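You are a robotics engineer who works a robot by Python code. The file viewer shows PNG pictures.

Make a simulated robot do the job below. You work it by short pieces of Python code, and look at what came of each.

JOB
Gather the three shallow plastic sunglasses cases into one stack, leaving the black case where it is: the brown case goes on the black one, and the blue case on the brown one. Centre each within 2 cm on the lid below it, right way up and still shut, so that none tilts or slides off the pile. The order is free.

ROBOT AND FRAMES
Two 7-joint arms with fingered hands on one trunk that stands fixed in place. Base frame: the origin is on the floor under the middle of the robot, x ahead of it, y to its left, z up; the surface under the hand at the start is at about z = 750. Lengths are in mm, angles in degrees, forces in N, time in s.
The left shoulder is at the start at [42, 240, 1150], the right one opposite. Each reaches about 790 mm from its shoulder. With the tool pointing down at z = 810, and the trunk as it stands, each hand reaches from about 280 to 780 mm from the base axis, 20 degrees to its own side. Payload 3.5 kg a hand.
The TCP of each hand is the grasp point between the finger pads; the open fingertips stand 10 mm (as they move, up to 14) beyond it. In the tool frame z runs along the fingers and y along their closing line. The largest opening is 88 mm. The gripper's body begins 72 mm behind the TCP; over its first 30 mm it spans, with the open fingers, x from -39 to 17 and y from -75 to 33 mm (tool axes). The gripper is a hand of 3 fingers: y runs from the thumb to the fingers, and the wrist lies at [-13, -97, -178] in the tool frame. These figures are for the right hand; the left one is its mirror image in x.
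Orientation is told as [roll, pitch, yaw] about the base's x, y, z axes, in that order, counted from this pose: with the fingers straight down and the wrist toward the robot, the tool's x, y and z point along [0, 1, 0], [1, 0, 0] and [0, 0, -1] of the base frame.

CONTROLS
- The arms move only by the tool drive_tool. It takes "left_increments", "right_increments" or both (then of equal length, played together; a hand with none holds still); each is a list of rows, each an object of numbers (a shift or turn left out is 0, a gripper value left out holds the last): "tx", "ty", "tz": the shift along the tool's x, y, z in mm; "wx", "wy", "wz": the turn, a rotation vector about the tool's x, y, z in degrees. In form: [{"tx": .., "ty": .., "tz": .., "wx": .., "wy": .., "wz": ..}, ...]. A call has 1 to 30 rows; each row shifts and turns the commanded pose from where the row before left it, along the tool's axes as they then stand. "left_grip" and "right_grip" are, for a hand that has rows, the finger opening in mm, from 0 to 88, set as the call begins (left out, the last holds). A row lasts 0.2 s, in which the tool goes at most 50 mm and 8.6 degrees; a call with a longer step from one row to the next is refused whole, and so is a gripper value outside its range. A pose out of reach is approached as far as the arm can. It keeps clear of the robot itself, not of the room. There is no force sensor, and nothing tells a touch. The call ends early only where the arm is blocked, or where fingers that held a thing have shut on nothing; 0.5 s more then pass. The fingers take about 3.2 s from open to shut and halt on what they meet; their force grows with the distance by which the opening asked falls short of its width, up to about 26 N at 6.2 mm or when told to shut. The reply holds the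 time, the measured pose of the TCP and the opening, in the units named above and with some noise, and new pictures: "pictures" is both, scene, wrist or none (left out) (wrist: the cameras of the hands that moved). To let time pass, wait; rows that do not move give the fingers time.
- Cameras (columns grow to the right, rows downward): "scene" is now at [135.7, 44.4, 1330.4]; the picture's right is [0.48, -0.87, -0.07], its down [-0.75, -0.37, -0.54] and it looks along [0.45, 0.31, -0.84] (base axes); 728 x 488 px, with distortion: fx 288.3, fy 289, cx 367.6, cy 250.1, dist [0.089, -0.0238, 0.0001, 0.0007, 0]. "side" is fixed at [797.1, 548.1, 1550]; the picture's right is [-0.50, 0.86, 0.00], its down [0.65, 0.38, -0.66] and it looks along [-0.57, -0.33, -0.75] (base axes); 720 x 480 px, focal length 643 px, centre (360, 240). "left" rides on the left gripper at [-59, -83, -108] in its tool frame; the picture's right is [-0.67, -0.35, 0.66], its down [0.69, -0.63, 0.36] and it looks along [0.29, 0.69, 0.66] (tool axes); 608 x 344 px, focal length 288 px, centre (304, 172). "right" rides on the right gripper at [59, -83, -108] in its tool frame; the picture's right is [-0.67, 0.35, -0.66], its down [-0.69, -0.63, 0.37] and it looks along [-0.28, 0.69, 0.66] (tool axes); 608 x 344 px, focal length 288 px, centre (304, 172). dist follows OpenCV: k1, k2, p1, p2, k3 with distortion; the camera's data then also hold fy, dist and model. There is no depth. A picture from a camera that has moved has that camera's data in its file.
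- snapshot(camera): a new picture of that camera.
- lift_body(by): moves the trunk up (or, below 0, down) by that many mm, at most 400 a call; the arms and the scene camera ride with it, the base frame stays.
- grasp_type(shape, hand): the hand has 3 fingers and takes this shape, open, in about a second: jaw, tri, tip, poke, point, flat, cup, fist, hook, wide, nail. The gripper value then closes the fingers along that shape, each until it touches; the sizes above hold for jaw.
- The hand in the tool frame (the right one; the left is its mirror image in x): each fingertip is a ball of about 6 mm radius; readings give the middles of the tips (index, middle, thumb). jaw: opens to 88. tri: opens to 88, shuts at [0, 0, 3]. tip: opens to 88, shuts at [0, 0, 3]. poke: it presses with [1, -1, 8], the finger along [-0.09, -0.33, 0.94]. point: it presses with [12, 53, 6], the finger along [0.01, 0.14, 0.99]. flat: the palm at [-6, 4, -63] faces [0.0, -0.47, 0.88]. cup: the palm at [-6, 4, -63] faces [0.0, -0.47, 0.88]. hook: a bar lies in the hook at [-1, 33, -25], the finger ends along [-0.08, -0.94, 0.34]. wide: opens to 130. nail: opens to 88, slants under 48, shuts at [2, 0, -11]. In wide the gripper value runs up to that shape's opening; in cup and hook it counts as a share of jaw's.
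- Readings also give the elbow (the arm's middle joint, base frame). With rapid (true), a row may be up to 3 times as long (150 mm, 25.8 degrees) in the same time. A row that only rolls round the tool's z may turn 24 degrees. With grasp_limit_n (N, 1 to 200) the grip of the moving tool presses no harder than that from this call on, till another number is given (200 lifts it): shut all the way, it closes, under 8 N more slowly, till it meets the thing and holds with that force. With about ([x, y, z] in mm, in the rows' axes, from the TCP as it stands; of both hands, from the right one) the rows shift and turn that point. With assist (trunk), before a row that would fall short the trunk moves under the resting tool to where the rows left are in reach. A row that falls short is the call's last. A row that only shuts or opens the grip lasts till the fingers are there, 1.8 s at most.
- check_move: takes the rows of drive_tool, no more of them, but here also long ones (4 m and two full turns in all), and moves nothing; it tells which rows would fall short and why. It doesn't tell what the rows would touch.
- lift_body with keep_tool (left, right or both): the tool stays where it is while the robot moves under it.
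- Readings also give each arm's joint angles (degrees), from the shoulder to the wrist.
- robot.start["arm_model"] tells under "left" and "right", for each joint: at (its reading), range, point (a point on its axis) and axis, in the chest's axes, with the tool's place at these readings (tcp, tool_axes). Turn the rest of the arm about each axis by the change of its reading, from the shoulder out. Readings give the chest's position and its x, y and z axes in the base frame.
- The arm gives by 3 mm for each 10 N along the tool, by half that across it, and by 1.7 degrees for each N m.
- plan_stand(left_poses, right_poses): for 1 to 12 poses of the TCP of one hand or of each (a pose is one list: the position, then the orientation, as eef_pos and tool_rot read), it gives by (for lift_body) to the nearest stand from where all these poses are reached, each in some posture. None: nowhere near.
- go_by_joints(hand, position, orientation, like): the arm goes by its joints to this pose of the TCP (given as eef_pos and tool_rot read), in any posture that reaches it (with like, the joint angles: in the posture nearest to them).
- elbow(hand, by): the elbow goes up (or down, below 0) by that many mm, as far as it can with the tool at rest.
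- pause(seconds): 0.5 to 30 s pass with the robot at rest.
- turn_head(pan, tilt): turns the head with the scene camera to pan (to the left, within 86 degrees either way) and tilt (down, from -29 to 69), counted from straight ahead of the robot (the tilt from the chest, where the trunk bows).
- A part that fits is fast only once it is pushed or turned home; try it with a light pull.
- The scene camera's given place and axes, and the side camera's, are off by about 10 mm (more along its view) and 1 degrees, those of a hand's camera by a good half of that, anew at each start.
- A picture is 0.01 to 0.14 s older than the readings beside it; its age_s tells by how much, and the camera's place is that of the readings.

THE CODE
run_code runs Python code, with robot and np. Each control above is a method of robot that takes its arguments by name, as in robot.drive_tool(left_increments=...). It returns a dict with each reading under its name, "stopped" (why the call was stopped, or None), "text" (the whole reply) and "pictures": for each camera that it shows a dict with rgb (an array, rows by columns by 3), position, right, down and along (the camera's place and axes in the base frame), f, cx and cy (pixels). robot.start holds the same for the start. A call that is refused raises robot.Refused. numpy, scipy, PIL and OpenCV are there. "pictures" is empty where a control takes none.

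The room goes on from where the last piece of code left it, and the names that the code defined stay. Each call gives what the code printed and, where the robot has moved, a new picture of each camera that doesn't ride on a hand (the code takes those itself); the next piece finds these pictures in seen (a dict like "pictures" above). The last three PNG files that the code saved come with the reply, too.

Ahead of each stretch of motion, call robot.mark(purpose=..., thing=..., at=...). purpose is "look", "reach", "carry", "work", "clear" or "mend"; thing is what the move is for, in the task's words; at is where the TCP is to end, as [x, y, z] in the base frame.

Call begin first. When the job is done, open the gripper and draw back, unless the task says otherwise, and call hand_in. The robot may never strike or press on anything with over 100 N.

Request:
begin()

```text
The code runs in /workdir/runs/start0.
time_s: 0.0
left_eef_pos: [320.7, 459.7, 955.8]
left_tool_rot: [-0.1, 0.0, -0.1]
left_grip_width: 87.5
left_shape: jaw
left_fingertips: [[-5.3, 48.7, 2.0], [9.1, 49.6, 3.2], [0.6, -49.8, 1.3]]
left_joint angles: [-28.9, 62.1, 44.5, 131.7, 95.1, -85.1, 38.9]
left_elbow: [-52.3, 512.7, 1053.4]
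right_eef_pos: [499.1, 75.4, 1048.5]
right_tool_rot: [-0.1, 0.1, 0.0]
right_grip_width: 87.7
right_shape: jaw
right_fingertips: [[5.0, 49.6, 2.4], [-9.8, 49.9, 2.6], [-0.1, -50.1, 1.2]]
right_joint angles: [121.4, 28.5, -91.7, 94.1, -129.5, 88.6, -110.5]
right_elbow: [348.6, -213.9, 1295.3]
trunk travel left (down, up): [-227.0, 227.0]
chest position: [14.4, 1.1, 1150.0]
chest axes: [[0.9903, -0.0005, -0.1393], [0.0002, 1.0, -0.0019], [0.1393, 0.0018, 0.9903]]
head pan, tilt: [29.0, 50.2]
at 0 s; pictures: scene, side
```

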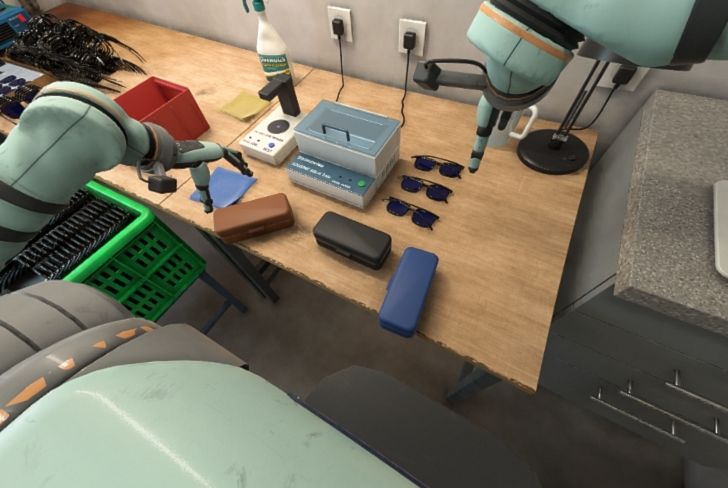

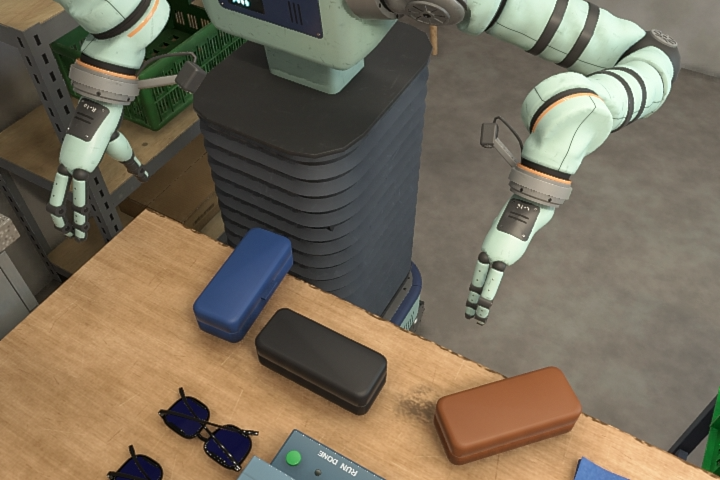

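```python
import numpy as np, cv2
from PIL import Image
print(robot.start.keys())
for k,v in robot.start['pictures'].items():
    print(k,{a:b for a,b in v.items() if a!='rgb'})
print(robot.start['arm_model'])
P={}
for c in ['scene','side','left','right']:
    r=robot.snapshot(camera=c)
    P[c]=r['pictures'][c]
    print(c,{a:b for a,b in P[c].items() if a!='rgb'})
def crop(img,box,s,name):
    im=Image.fromarray(img).crop(box); im=im.resize((im.width*s,im.height*s),Image.BICUBIC); im.save(name)
crop(P['scene']['rgb'],(190,160,470,350),5,'a.png')
crop(P['side']['rgb'],(170,210,610,480),3,'b.png')
Image.fromarray(np.vstack([P['left']['rgb'],P['right']['rgb']])).resize((1216,1376)).save('c.png')
```

```text
dict_keys(['stopped', 'text', 'time_s', 'left_eef_pos', 'left_tool_rot', 'left_grip_width', 'left_shape', 'left_fingertips', 'left_joint angles', 'left_elbow', 'right_eef_pos', 'right_tool_rot', 'right_grip_width', 'right_shape', 'right_fingertips', 'right_joint angles', 'right_elbow', 'trunk travel left (down, up)', 'chest position', 'chest axes', 'head pan, tilt', 'pictures', 'arm_model'])
scene {'position': array([ 135.7,   44.4, 1330.4]), 'right': array([ 0.4805, -0.8745, -0.066 ]), 'down': array([-0.7546, -0.3739, -0.5393]), 'along': array([ 0.4469,  0.3089, -0.8395]), 'f': 288.3, 'cx': 367.6, 'cy': 250.1, 'fy': 289.0, 'dist': array([ 0.089 , -0.0238,  0.0001,  0.0007,  0.    ]), 'model': 'radial', 'age_s': 0.042}
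right {'position': array([ 416.7,  135.2, 1157.3]), 'right': array([ 0.3497, -0.6683,  0.6565]), 'down': array([-0.6296, -0.6866, -0.3635]), 'along': array([ 0.6938, -0.2862, -0.6609]), 'f': 288.0, 'cx': 304.0, 'cy': 172.0, 'age_s': 0.015}
left {'position': array([ 237.2,  399.5, 1062.9]), 'right': array([-0.3495, -0.6699, -0.655 ]), 'down': array([-0.6286,  0.686 , -0.3663]), 'along': array([ 0.6948,  0.2839, -0.6608]), 'f': 288.0, 'cx': 304.0, 'cy': 172.0, 'age_s': 0.03}
side {'position': array([ 797.1,  548.1, 1550. ]), 'right': array([-0.5021,  0.8648,  0.    ]), 'down': array([ 0.6519,  0.3785, -0.6571]), 'along': array([-0.5682, -0.3299, -0.7538]), 'f': 643.4, 'cx': 360.0, 'cy': 240.0, 'age_s': 0.014}
{'left': {'at': [-28.93, 62.11, 44.54, 131.68, 95.09, -85.13, 38.94], 'range': [[-66.0, 170.0], [-23.0, 147.0], [-147.0, 147.0], [2.0, 144.0], [-164.0, 164.0], [-164.0, 164.0], [-172.0, 172.0]], 'point': [[37.4, 170.9, 1.3], [27.7, 237.5, 3.7], [-3.2, 315.1, -30.8], [-50.3, 508.9, -104.7], [38.6, 514.5, -69.2], [208.1, 468.6, 14.3], [247.0, 468.6, -24.6]], 'axis': [[0.0009, -0.9548, -0.2973], [0.8762, 0.144, -0.4599], [0.3419, -0.8583, 0.3826], [0.3725, -0.25, -0.8937], [-0.8717, 0.2361, -0.4293], [-0.7392, -0.6726, -0.0341], [-0.7081, -0.0012, 0.7061]], 'slides': [False, False, False, False, False, False, False], 'tcp': [329.0, 456.2, -148.2], 'tool_axes': [[0.0011, 1.0, 0.0028], [0.9901, -0.0015, 0.1405], [0.1405, 0.0026, -0.9901]]}, 'right': {'at': [121.38, 28.52, -91.73, 94.09, -129.51, 88.63, -110.46], 'range': [[-66.0, 170.0], [-23.0, 147.0], [-147.0, 147.0], [2.0, 144.0], [-164.0, 164.0], [-164.0, 164.0], [-172.0, 172.0]], 'point': [[37.5, -175.1, 0.6], [54.4, -233.6, 29.5], [129.9, -237.0, 78.9], [311.4, -217.2, 188.2], [347.2, -128.6, 180.4], [371.2, 58.0, 131.2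], [410.1, 58.1, 92.3]], 'axis': [[-0.0004, -0.9559, 0.2938], [0.5226, -0.2506, -0.8149], [0.8359, -0.0376, 0.5476], [-0.5173, 0.2798, 0.8088], [0.1234, 0.9596, -0.253], [-0.2192, 0.3051, -0.9268], [0.7078, 0.0021, -0.7064]], 'slides': [False, False, False, False, False, False, False], 'tcp': [492.0, 71.1, -31.3], 'tool_axes': [[-0.0003, 1.0, 0.0027], [0.9901, -0.0001, 0.1402], [0.1402, 0.0027, -0.9901]]}}
scene {'position': array([ 135.7,   44.4, 1330.4]), 'right': array([ 0.4805, -0.8745, -0.066 ]), 'down': array([-0.7546, -0.3739, -0.5393]), 'along': array([ 0.4469,  0.3089, -0.8395]), 'f': 288.3, 'cx': 367.6, 'cy': 250.1, 'fy': 289.0, 'dist': array([ 0.089 , -0.0238,  0.0001,  0.0007,  0.    ]), 'model': 'radial', 'age_s': 0.042}
side {'position': array([ 797.1,  548.1, 1550. ]), 'right': array([-0.5021,  0.8648,  0.    ]), 'down': array([ 0.6519,  0.3785, -0.6571]), 'along': array([-0.5682, -0.3299, -0.7538]), 'f': 643.4, 'cx': 360.0, 'cy': 240.0, 'age_s': 0.014}
left {'position': array([ 237.2,  399.5, 1062.9]), 'right': array([-0.3495, -0.6699, -0.655 ]), 'down': array([-0.6286,  0.686 , -0.3663]), 'along': array([ 0.6948,  0.2839, -0.6608]), 'f': 288.0, 'cx': 304.0, 'cy': 172.0, 'age_s': 0.03}
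right {'position': array([ 416.7,  135.2, 1157.3]), 'right': array([ 0.3497, -0.6683,  0.6565]), 'down': array([-0.6296, -0.6866, -0.3635]), 'along': array([ 0.6938, -0.2862, -0.6609]), 'f': 288.0, 'cx': 304.0, 'cy': 172.0, 'age_s': 0.015}
at 0 s; pictures: a.png, b.png, c.png
```

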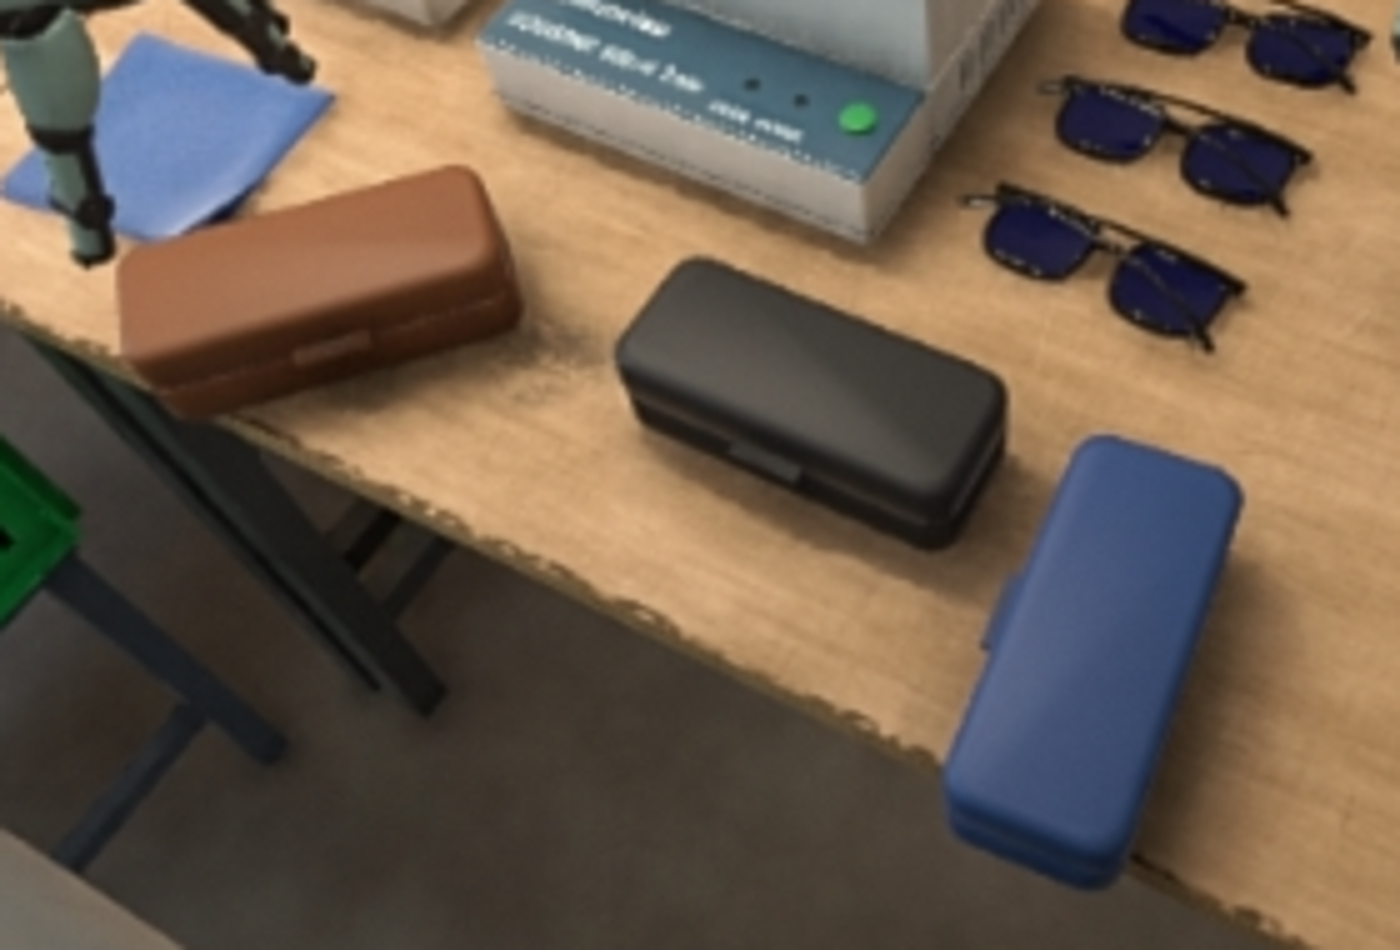

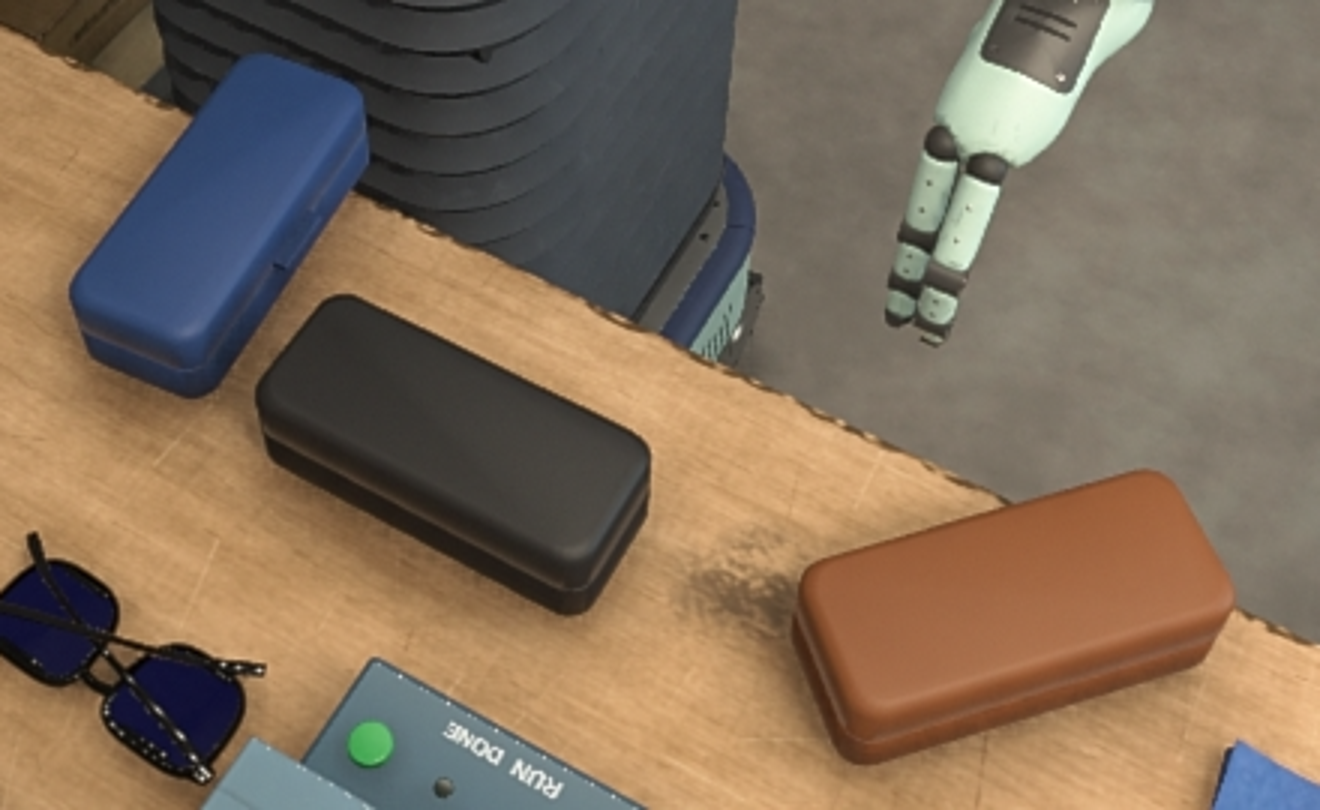

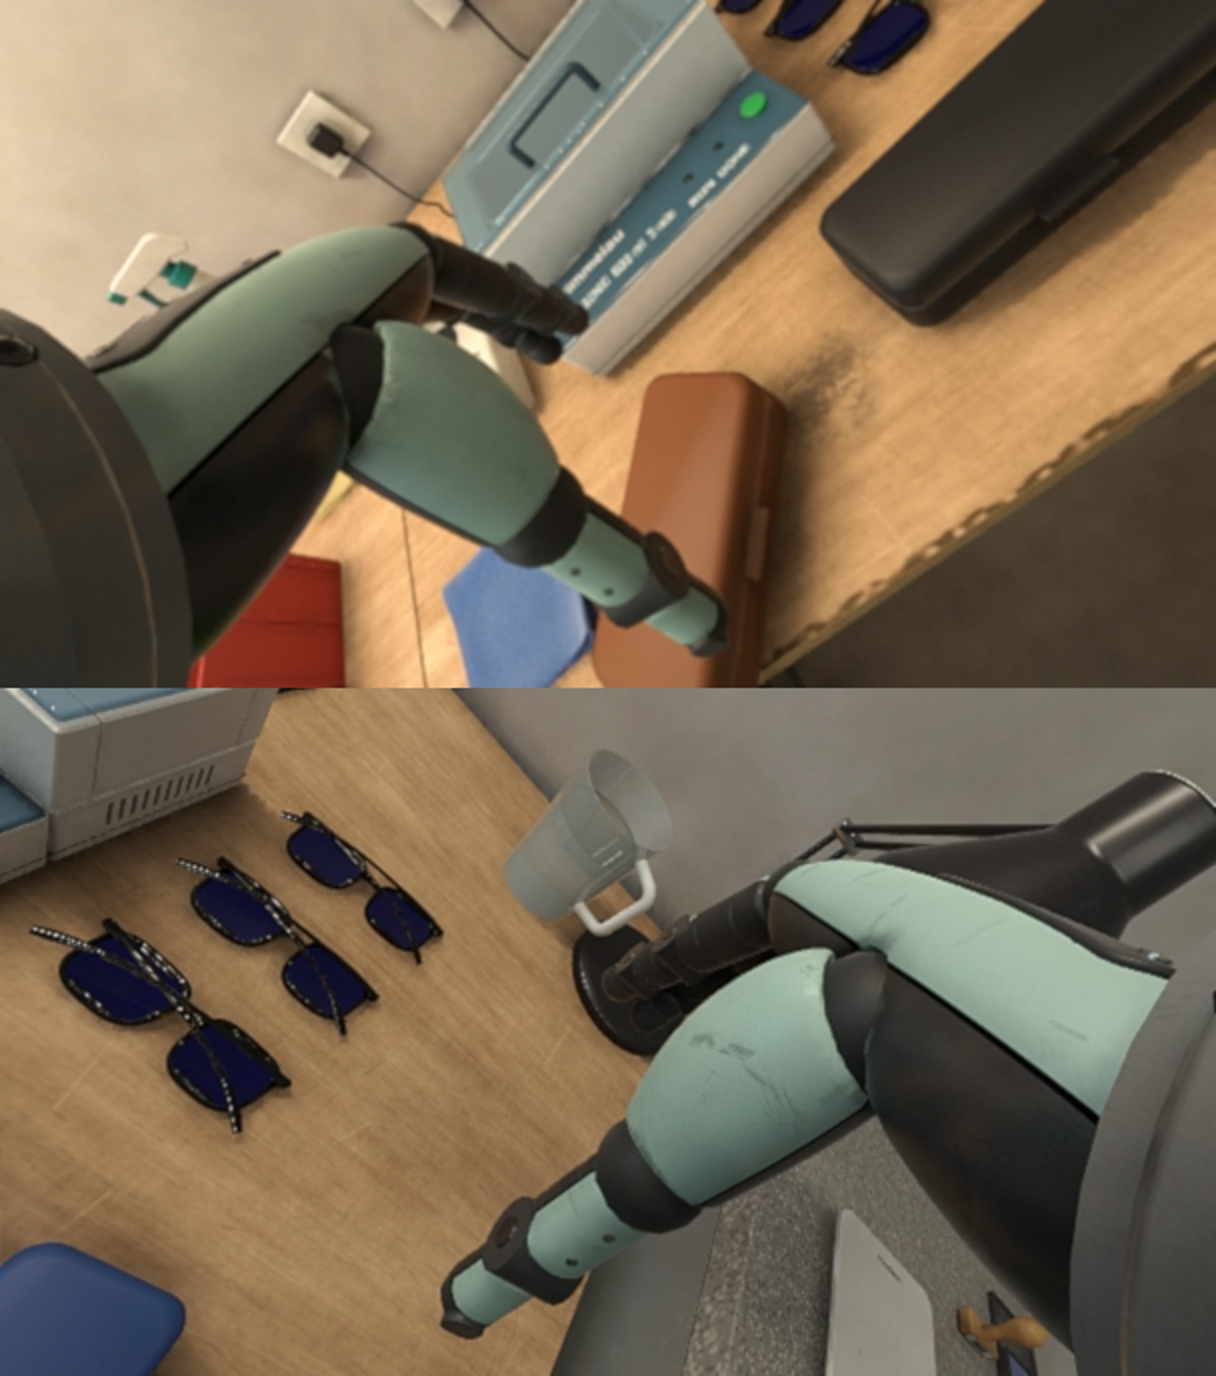

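```python
from scipy.spatial.transform import Rotation as Rot
from scipy.optimize import least_squares
def camR(c): return np.array([c['right'],c['down'],c['along']])
def proj(c,X):
    X=np.atleast_2d(np.array(X,float)); q=(X-c['position'])@camR(c).T
    x=q[:,0]/q[:,2]; y=q[:,1]/q[:,2]
    if 'dist' in c:
        k1,k2,p1,p2,k3=c['dist']; r2=x*x+y*y; s=1+k1*r2+k2*r2**2+k3*r2**3
        x,y=x*s+2*p1*x*y+p2*(r2+2*x*x), y*s+p1*(r2+2*y*y)+2*p2*x*y
    return np.c_[c['f']*x+c['cx'],c.get('fy',c['f'])*y+c['cy']]
def ray(c,u,v):
    K=np.array([[c['f'],0,c['cx']],[0,c.get('fy',c['f']),c['cy']],[0,0,1]])
    p=cv2.undistortPoints(np.array([[[u,v]]],float),K,np.array(c.get('dist',np.zeros(5))))[0,0]
    d=camR(c).T@np.array([p[0],p[1],1]); return d/np.linalg.norm(d)
def onz(c,u,v,z):
    d=ray(c,u,v); return c['position']+d*(z-c['position'][2])/d[2]
def tri(obs):
    A=np.zeros((3,3));b=np.zeros(3)
    for c,u,v in obs:
        d=ray(c,u,v);M=np.eye(3)-np.outer(d,d);A+=M;b+=M@c['position']
    X=np.linalg.solve(A,b)
    return X,[np.round(proj(c,X)[0]-[u,v],1) for c,u,v in obs]
np.set_printoptions(precision=1,suppress=True)
S=lambda x,y:(P['scene'],190+x/5,160+y/5)
D=lambda x,y:(P['side'],170+x/3,210+y/3)
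L=lambda x,y:(P['left'],x/2,y/2)
print('green',tri([S(857,118),D(370,744),L(753,105)]))
print('green',tri([S(857,118),D(370,744)]))
print('panel corner',tri([S(863,178),D(374,658),L(809,102)]))
print('stain',tri([S(550,350),D(745,590),L(825,385)]))
print('cloth corner',tri([S(333,97),]+[S(333,97.5)]) if 0 else '')
print('black ctr',tri([S(815,375),D(455,430)]))
print('brown ctr',tri([S(312,262),D(1012,592)]))
print('blue ctr',tri([S(1098,640),D(215,200)]))
crop(P['scene']['rgb'],(150,110,290,230),8,'a.png')
crop(P['side']['rgb'],(420,220,560,340),8,'b.png')
crop(P['side']['rgb'],(30,130,170,250),8,'c.png')
R0=np.array([[0,1,0],[1,0,0],[0,0,-1]],float).T
def toolR(rpy): return Rot.from_euler('xyz',rpy,degrees=True).as_matrix()@R0
for h in ['left','right']:
    T=np.array(robot.start[h+'_fingertips'])@toolR(robot.start[h+'_tool_rot']).T+robot.start[h+'_eef_pos']
    print(h,T,proj(P['scene'],T),proj(P['side'],T),proj(P[h],T))
```

```text
green (array([571.5, 334.9, 812.7]), [array([2. , 2.6]), array([6. , 0.9]), array([-3.9, -4.2])])
green (array([573.6, 335. , 821.1]), [array([ 2.1, -0.4]), array([ 4.6, -0.4])])
panel corner (array([539.8, 314.8, 808.3]), [array([1.8, 3.1]), array([5.6, 0.9]), array([-4.9, -5. ])])
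stain (array([412. , 424.4, 762.3]), [array([2.2, 2.2]), array([ 6.8, -1. ]), array([-3.6, -5.3])])
cloth corner 
black ctr (array([435. , 282.3, 809.9]), [array([ 1.2, -0.2]), array([ 2. , -0.2])])
brown ctr (array([384.1, 525.2, 814.7]), [array([2.5, 0. ]), array([ 4.2, -1.5])])
blue ctr (array([379.8, 114.5, 804.4]), [array([ 3.9, -0.8]), array([5.4, 0.1])])
left [[369.4 454.3 953.8]
 [370.3 468.7 952.6]
 [270.9 460.4 954.5]] [[249.  182.1]
 [243.7 179.9]
 [207.3 217.9]] [[478.9 308.9]
 [490.3 315.4]
 [516.  252.5]] [[285.6 163.1]
 [271.9 178.6]
 [351.3 326.6]]
right [[ 548.7   80.4 1046. ]
 [ 549.    65.6 1045.8]
 [ 449.    75.3 1047.4]] [[494.4 132.7]
 [504.9 135. ]
 [475.3 177.7]] [[ 93.5 232.6]
 [ 83.1 227.6]
 [154.4 173.6]] [[319.5 164. ]
 [334.5 179.8]
 [250.5 327.9]]
at 0 s; pictures: a.png, b.png, c.png
```

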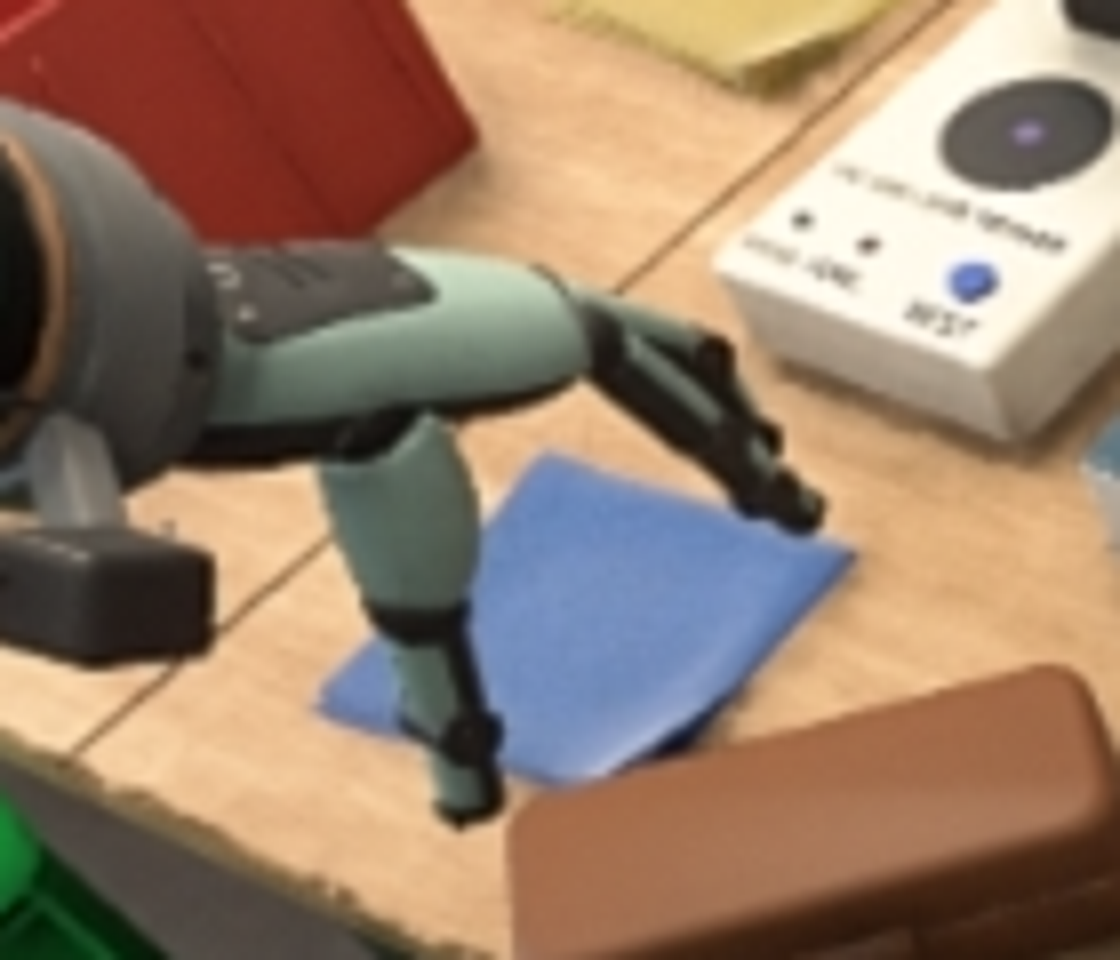

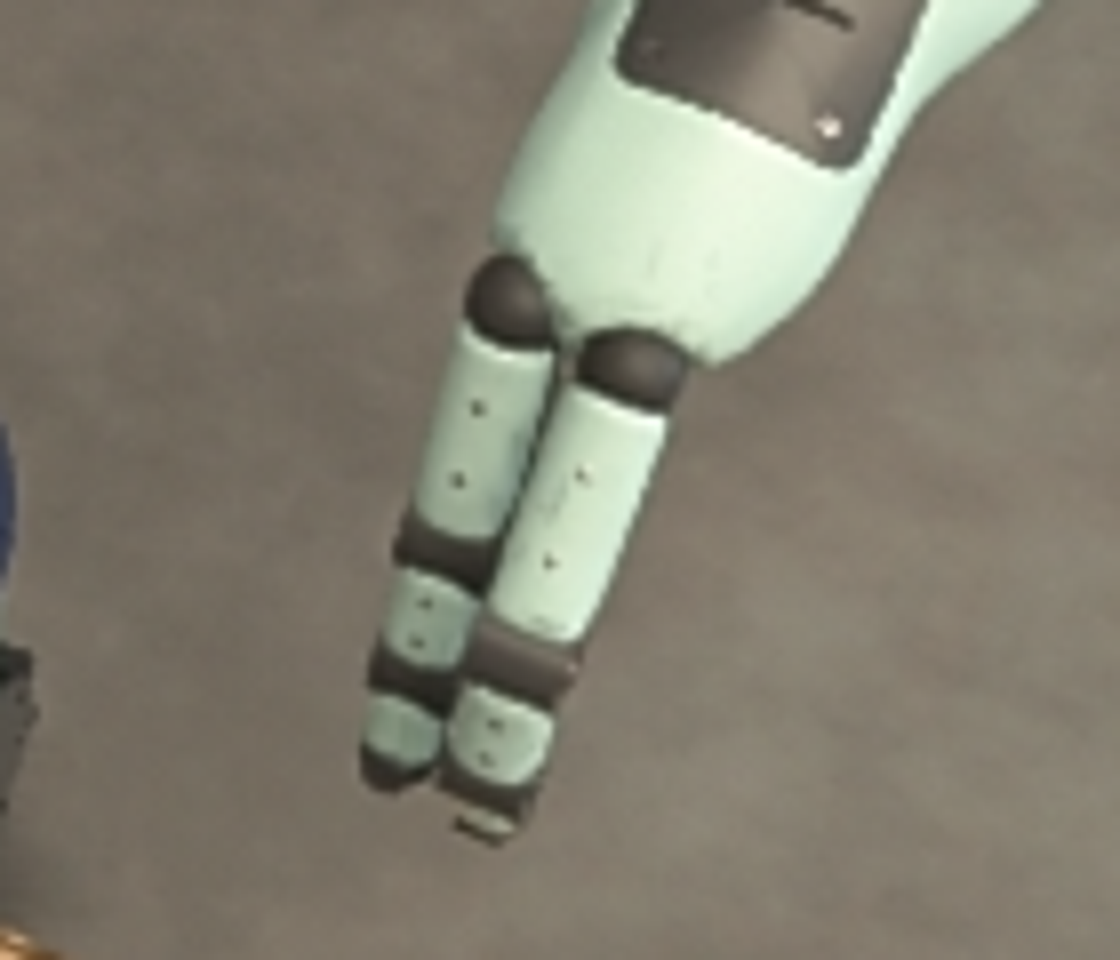

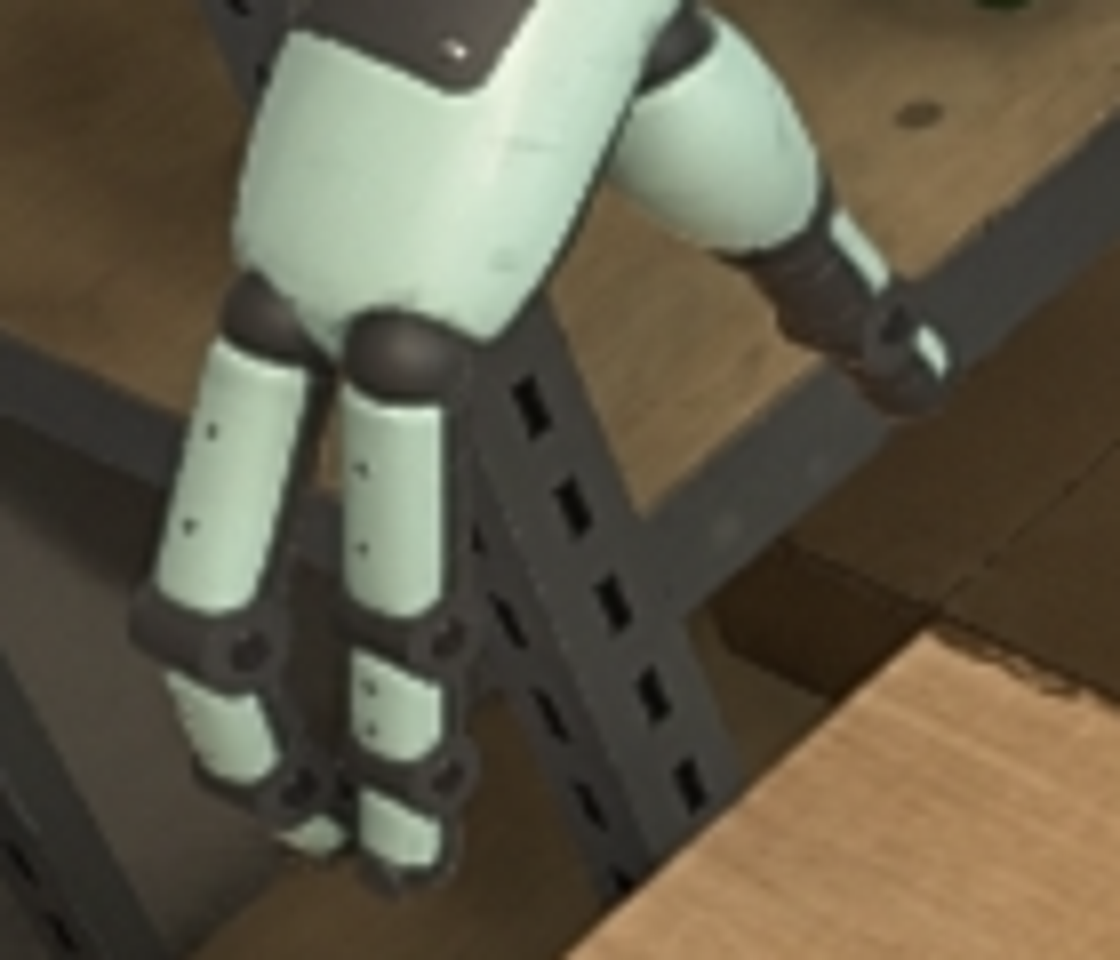

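```python
crop(P['scene']['rgb'],(350,120,510,250),8,'a.png')
crop(P['side']['rgb'],(90,360,400,480),5,'b.png')
crop(P['right']['rgb'],(0,0,360,344),4,'c.png')
```

```text
at 0 s; pictures: a.png, b.png, c.png
```

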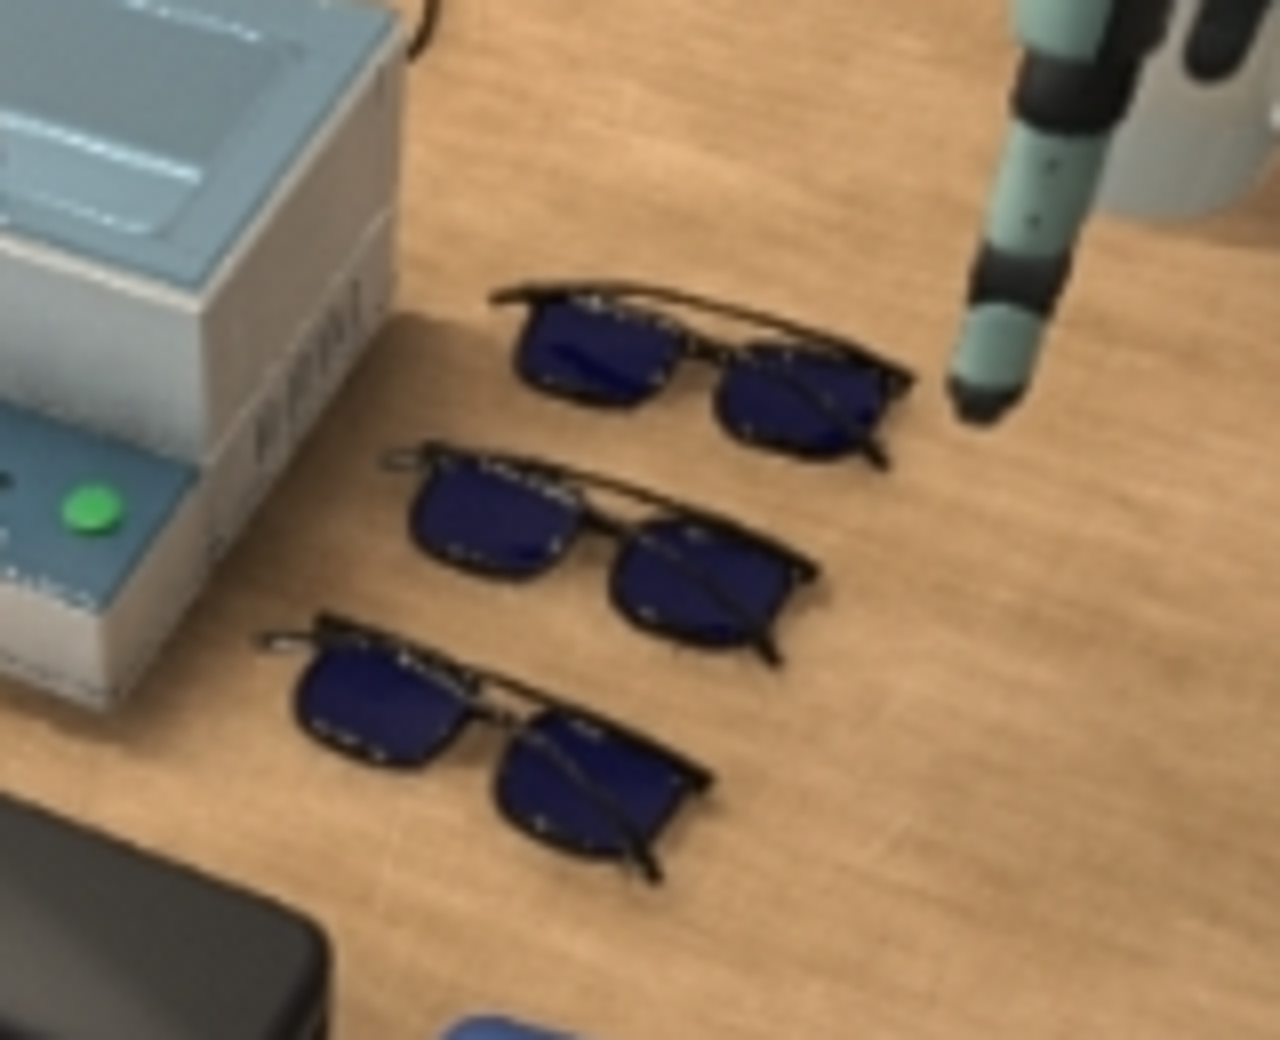

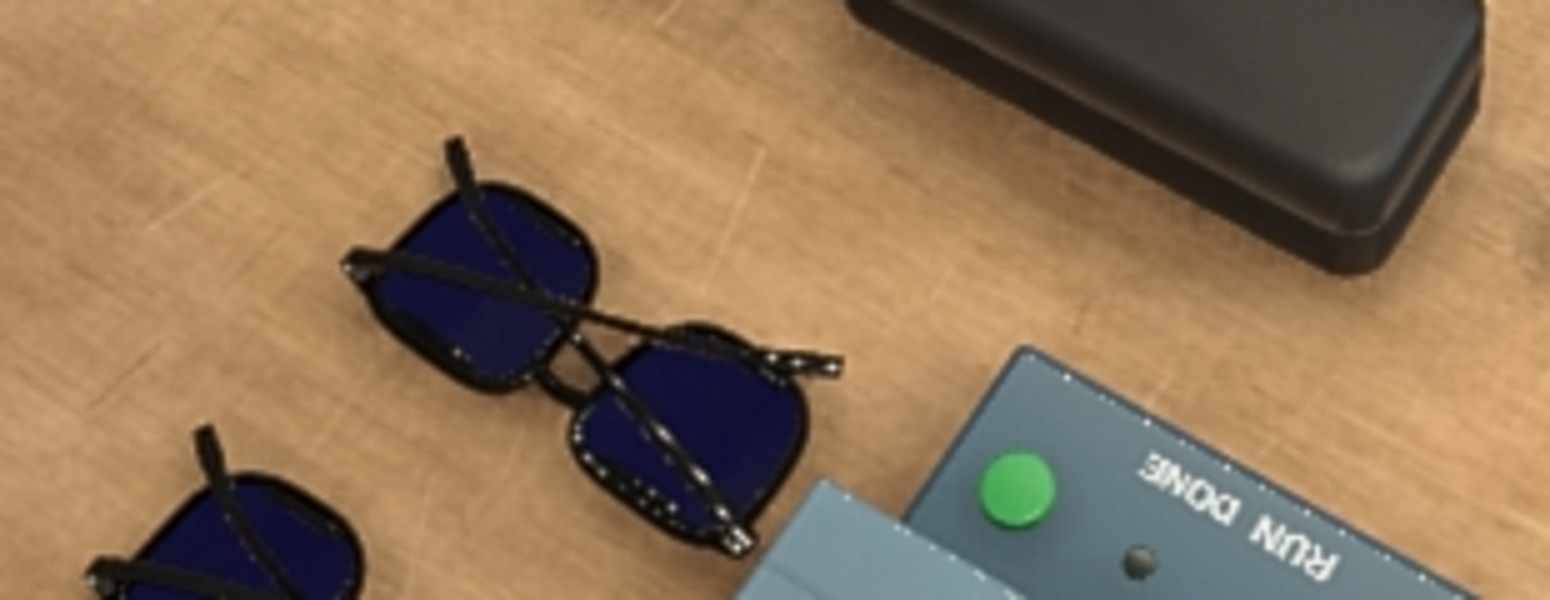

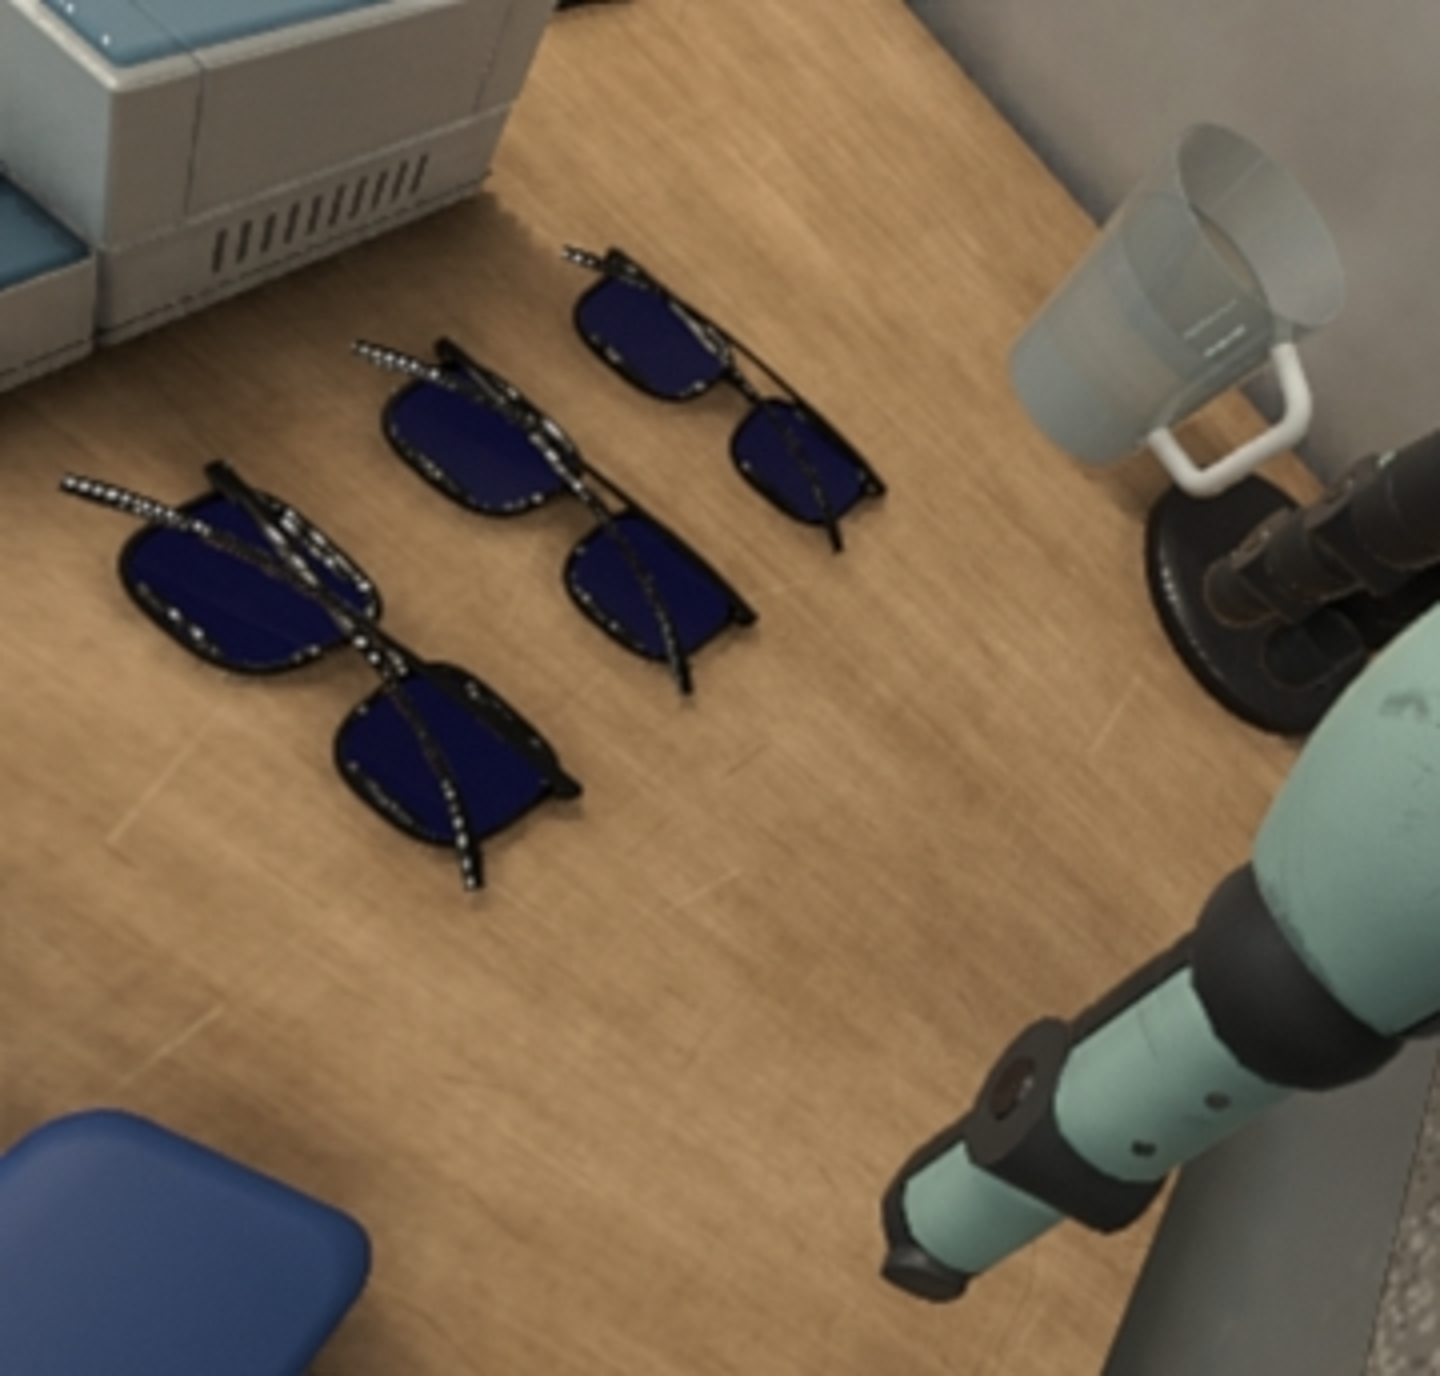

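```python
s1=lambda x,y:('scene',190+x/5,160+y/5); d1=lambda x,y:('side',170+x/3,210+y/3); l1=lambda x,y:('left',x/2,y/2)
s2=lambda x,y:('scene',350+x/8,120+y/8); d2=lambda x,y:('side',90+x/5,360+y/5); r1=lambda x,y:('right',x/4,y/4)
LM=[[s2(657,880),d2(455,140),r1(474,888)],[s2(258,640),d2(842,366),r1(64,483)],[s2(710,778),d2(348,262),r1(578,790)],
[s2(320,620),d2(745,548),r1(212,465)],[s2(778,662),d2(205,428),r1(686,692)],[s2(817,572),d2(90,572),r1(753,618)],
[s2(886,467),r1(839,550)],[s2(492,297),r1(565,252)],[s2(198,290),d2(824,480),r1(120,66)],[s2(92,507),d2(1018,487),l1(753,105)],
[s2(100,607),d2(1024,345),l1(809,102)],[s1(800,101),d2(1138,563),l1(719,147)],[s1(752,84),l1(688,178)],
[s1(868,243),l1(836,147)],[('scene',150+548/8,110+452/8),l1(443,594)]]
LT=[[d2(765,148),r1(108,842)],[d2(658,22),r1(222,1010)],[('scene',536.5,390),('side',30+930/8,130+630/8)]]
tips={h:np.array(robot.start[h+'_fingertips'])@toolR(robot.start[h+'_tool_rot']).T+robot.start[h+'_eef_pos'] for h in ['left','right']}
KN=[('scene',250,173.7,tips['left'][0]),('scene',244.4,171.9,tips['left'][1]),('scene',208.4,209.8,tips['left'][2]),(*s2(983,392),tips['right'][2]),
('side',469.8,315,tips['left'][0]),('side',480.6,321.5,tips['left'][1]),('side',80.6,237.5,tips['right'][0]),('side',70,232.8,tips['right'][1]),('side',143.5,177.8,tips['right'][2])]
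KH=[(*r1(1240,592),tips['right'][0]),(*r1(1298,655),tips['right'][1]),(*r1(935,1250),tips['right'][2]),
(*l1(571,319),tips['left'][0]),(*l1(543,346),tips['left'][1]),(*l1(703,630),tips['left'][2])]
CN=['scene','side','left','right']
def corr(c,p):
    c=dict(c);R=camR(c); c['position']=c['position']+R.T@p[:3]
    R2=Rot.from_rotvec(p[3:],degrees=True).as_matrix()@R
    c['right'],c['down'],c['along']=R2; return c
X0=np.array([tri([(P[n],u,v) for n,u,v in o])[0] for o in LM+LT])
def res_ba(x):
    C={n:corr(P[n],x[6*i:6*i+6]) for i,n in enumerate(CN)}
    r=[]
    for i,n in enumerate(CN):
        k=1 if i<2 else .6
        r+=list(x[6*i:6*i+6]/np.array([8,8,14,.8,.8,.8])/k)
    zt=x[24]; r.append((zt-750)/8)
    X=x[25:25+X0.size].reshape(-1,3)
    for o,Xi in zip(LM+LT,X):
        for n,u,v in o: r+=list((proj(C[n],Xi)[0]-[u,v])/.7)
    r+=list((X[len(LM):,2]-zt)/1)
    for n,u,v,Xi in KN: r+=list((proj(C[n],Xi)[0]-[u,v])/1.)
    for n,u,v,Xi in KH: r+=list((proj(C[n],Xi)[0]-[u,v])/4.)
    return np.array(r)
o=least_squares(res_ba,np.r_[np.zeros(24),750,X0.ravel()],loss='soft_l1')
xb=o.x
print(xb[:24].reshape(4,6),xb[24],xb[25:].reshape(-1,3)); print(o.fun)
CP={n:xb[6*i:6*i+6] for i,n in enumerate(CN)}
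C={n:corr(P[n],CP[n]) for n in CN}
for nm,ob in [('black',[s1(815,375),d1(455,430)]),('brown',[s1(312,262),d1(1012,592)]),('blue',[s1(1098,640),d1(215,200)])]:
    print(nm,tri([(C[n],u,v) for n,u,v in ob]))
```

```text
[[-0.2  9.7 -7.3  0.6 -0.1 -0.1]
 [ 8.1 -4.   4.9 -0.2 -0.2  0.2]
 [-0.7  2.1 -5.5 -0.1 -0.3 -0. ]
 [ 4.7  7.4  0.4  0.  -0.5  0.2]] 753.0377883328515 [[ 540.5  132.3  759.3]
 [ 549.7  271.9  789.1]
 [ 582.7  132.3  760.6]
 [ 590.5  269.7  760. ]
 [ 635.3  131.1  759.4]
 [ 677.   133.4  759.8]
 [ 732.7  130.4  755.8]
 [ 713.9  266.4  794.4]
 [ 598.9  313.4  870.9]
 [ 559.9  333.6  810.7]
 [ 528.   313.5  805.5]
 [ 559.9  366.9  807.6]
 [ 559.3  395.   809.3]
 [ 528.8  314.4  759. ]
 [ 466.4  744.2  781.7]
 [ 498.1  203.5  753. ]
 [ 481.5  153.7  752.9]
 [ 306.5 -146.8  753.2]]
[-0.   1.2 -0.5  0.8 -0.1 -0.1  1.  -0.5  0.3 -0.2 -0.3  0.2 -0.1  0.4
 -0.7 -0.2 -0.6 -0.1  1.   1.5  0.1  0.1 -1.   0.4  0.4  0.   0.2 -0.
 -0.   0.  -0.1 -0.7  0.4 -0.3 -0.   0.  -0.1  0.2 -0.1  0.   0.  -0.1
  0.  -0.1 -0.2  1.3 -0.1  0.7  0.1 -0.1  0.   0.1  0.   0.2  0.   0.2
 -0.5  0.7  0.2  0.5  0.3 -0.1  0.   0.   0.   0.3  0.1 -0.1 -0.1  0.1
 -0.2 -1.5  0.2 -0.8  0.1 -0.2  0.1  0.   0.1  0.  -0.1 -0.3  0.6  0.1
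  0.1 -0.1 -0.3  0.1  0.  -0.1 -0.1 -0.1  0.1 -0.  -0.4  0.2  0.1  0.
 -0.3  0.1  0.1  0.   0.1 -0.  -0.  -0.3  0.  -0.1 -0.  -0.2 -0.2 -0.1
 -0.1 -0.5  0.4 -0.5  0.2 -0.  -0.1  0.2 -0.2  0.8  0.1  0.4  0.6 -0.2
  0.6 -0.8 -0.1 -0.   0.5  0.1  0.2 -0.1  0.4 -0.5 -0.2 -0.  -0.1  1.
  0.1  1.1  0.4 -0.8  0.1  0.3  0.2  0.7 -0.5 -0.1]
black (array([420.2, 280.7, 799.8]), [array([-1.1,  0.2]), array([-1.9,  0.3])])
brown (array([369.3, 527.4, 804.4]), [array([0.1, 0. ]), array([ 0.2, -0. ])])
blue (array([364.2, 110.8, 795.1]), [array([ 1.3, -0.2]), array([1.7, 0.1])])
at 0 s; pictures: none, as the robot has not moved
```

```python
from scipy.spatial import ConvexHull
from scipy.ndimage import map_coordinates, gaussian_filter
def boxpts(x,y,yaw,Lx,W,H,z0,rc=14,re=7,rb=3):
    pts=[]
    rings=[(rb*(1-np.sin(a)),rb*(1-np.cos(a))) for a in np.linspace(0,np.pi/2,3)]+[(re*(1-np.cos(a)),H-re+re*np.sin(a)) for a in np.linspace(0,np.pi/2,5)]
    for ins,z in rings:
        for k,(sx,sy) in enumerate([(1,1),(-1,1),(-1,-1),(1,-1)]):
            a=np.linspace(0,np.pi/2,7)+k*np.pi/2
            pts.append(np.c_[sx*(Lx/2-rc)+(rc-ins)*np.cos(a),sy*(W/2-rc)+(rc-ins)*np.sin(a),np.full(7,z)])
    return np.vstack(pts)@Rot.from_euler('z',yaw,degrees=True).as_matrix().T+[x,y,z0]
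def hull(c,X):
    p=proj(c,X); return p[ConvexHull(p).vertices]
def sdist(c,X,E):
    p=proj(c,X); eq=ConvexHull(p).equations
    return (E@eq[:,:2].T+eq[:,2]).max(1)
def edges(c,X,w=5,step=3):
    h=hull(c,X); h=np.vstack([h,h[:1]]); s=np.r_[0,np.cumsum(np.linalg.norm(np.diff(h,axis=0),axis=1))]
    t=np.arange(0,s[-1],step); f=lambda t:np.c_[np.interp(t%s[-1],s,h[:,0]),np.interp(t%s[-1],s,h[:,1])]
    p=f(t); d=f(t+1)-f(t-1); n=np.c_[d[:,1],-d[:,0]]; n/=np.linalg.norm(n,axis=1)[:,None]
    img=gaussian_filter(c['rgb'].astype(float),(.6,.6,0)); o=np.arange(-w,w+.01,.25); out=[]
    Hh,Ww=img.shape[:2]
    for pi,ni in zip(p,n):
        q=pi+o[:,None]*ni
        if q.min()<1 or q[:,0].max()>Ww-1 or q[:,1].max()>Hh-1: continue
        v=np.stack([map_coordinates(img[...,k],[q[:,1]-.5,q[:,0]-.5],order=1) for k in range(3)],1)
        g=np.linalg.norm(v[4:]-v[:-4],axis=1); i=g.argmax()
        if g[i]>12: out.append(q[i+2])
    return np.array(out).reshape(-1,2)
def overlay(c,Xs,box,s,name=None,E=None):
    im=np.array(Image.fromarray(c['rgb']).crop(box).resize(((box[2]-box[0])*s,(box[3]-box[1])*s),Image.BICUBIC))
    for X in Xs:
        cv2.polylines(im,[np.round((hull(c,X)-box[:2])*s).astype(np.int32)],True,(0,255,0),1)
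    if E is not None:
        for e in E: cv2.circle(im,tuple(int(a) for a in np.round((e-box[:2])*s)),2,(255,0,0),-1)
    if name: Image.fromarray(im).save(name)
    return im
def ang(a,b,z):
    d=onz(C['side'],*b[1:],z)-onz(C['side'],*a[1:],z); return np.degrees(np.arctan2(d[1],d[0]))
B={'black':[420,281,ang(d1(360,297),d1(635,435),795),160,68,47],'brown':[369,527,ang(d1(1130,470),d1(820,562),800),160,68,50],'blue':[364,111,ang(d1(235,65),d1(75,280),790),160,68,44]}
print(B)
ZT=753
for k in B:
    for w in (6,4,3):
        E={n:edges(C[n],boxpts(*B[k],ZT),w) for n in ['scene','side']}
        o=least_squares(lambda b:np.concatenate([sdist(C[n],boxpts(*b,ZT),E[n]) for n in E]),B[k],loss='cauchy',f_scale=.7)
        B[k]=o.x
    print(k,B[k],np.median(abs(o.fun)))
Xs=[boxpts(*B[k],ZT) for k in B]
overlay(C['scene'],Xs,(190,160,470,350),5,'a.png');overlay(C['side'],Xs,(170,210,610,480),3,'b.png')
Image.fromarray(np.vstack([overlay(C['left'],Xs[:2],(0,0,608,344),2),overlay(C['right'],Xs[2:],(0,0,608,344),2)])).save('c.png')
```

```text
{'black': [420, 281, np.float64(89.93790590114779), 160, 68, 47], 'brown': [369, 527, np.float64(-42.22488824003958), 160, 68, 50], 'blue': [364, 111, np.float64(6.476346161036161), 160, 68, 44]}
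black [418.8 281.   90.6 173.7  71.1  58.5] 0.24207319504429847
brown [367.3 528.8 -43.1 173.5  71.4  59.7] 0.26660159210302936
blue [364.  113.2   5.4 173.4  71.4  58.7] 0.2806276271336401
at 0 s; pictures: a.png, b.png, c.png
```

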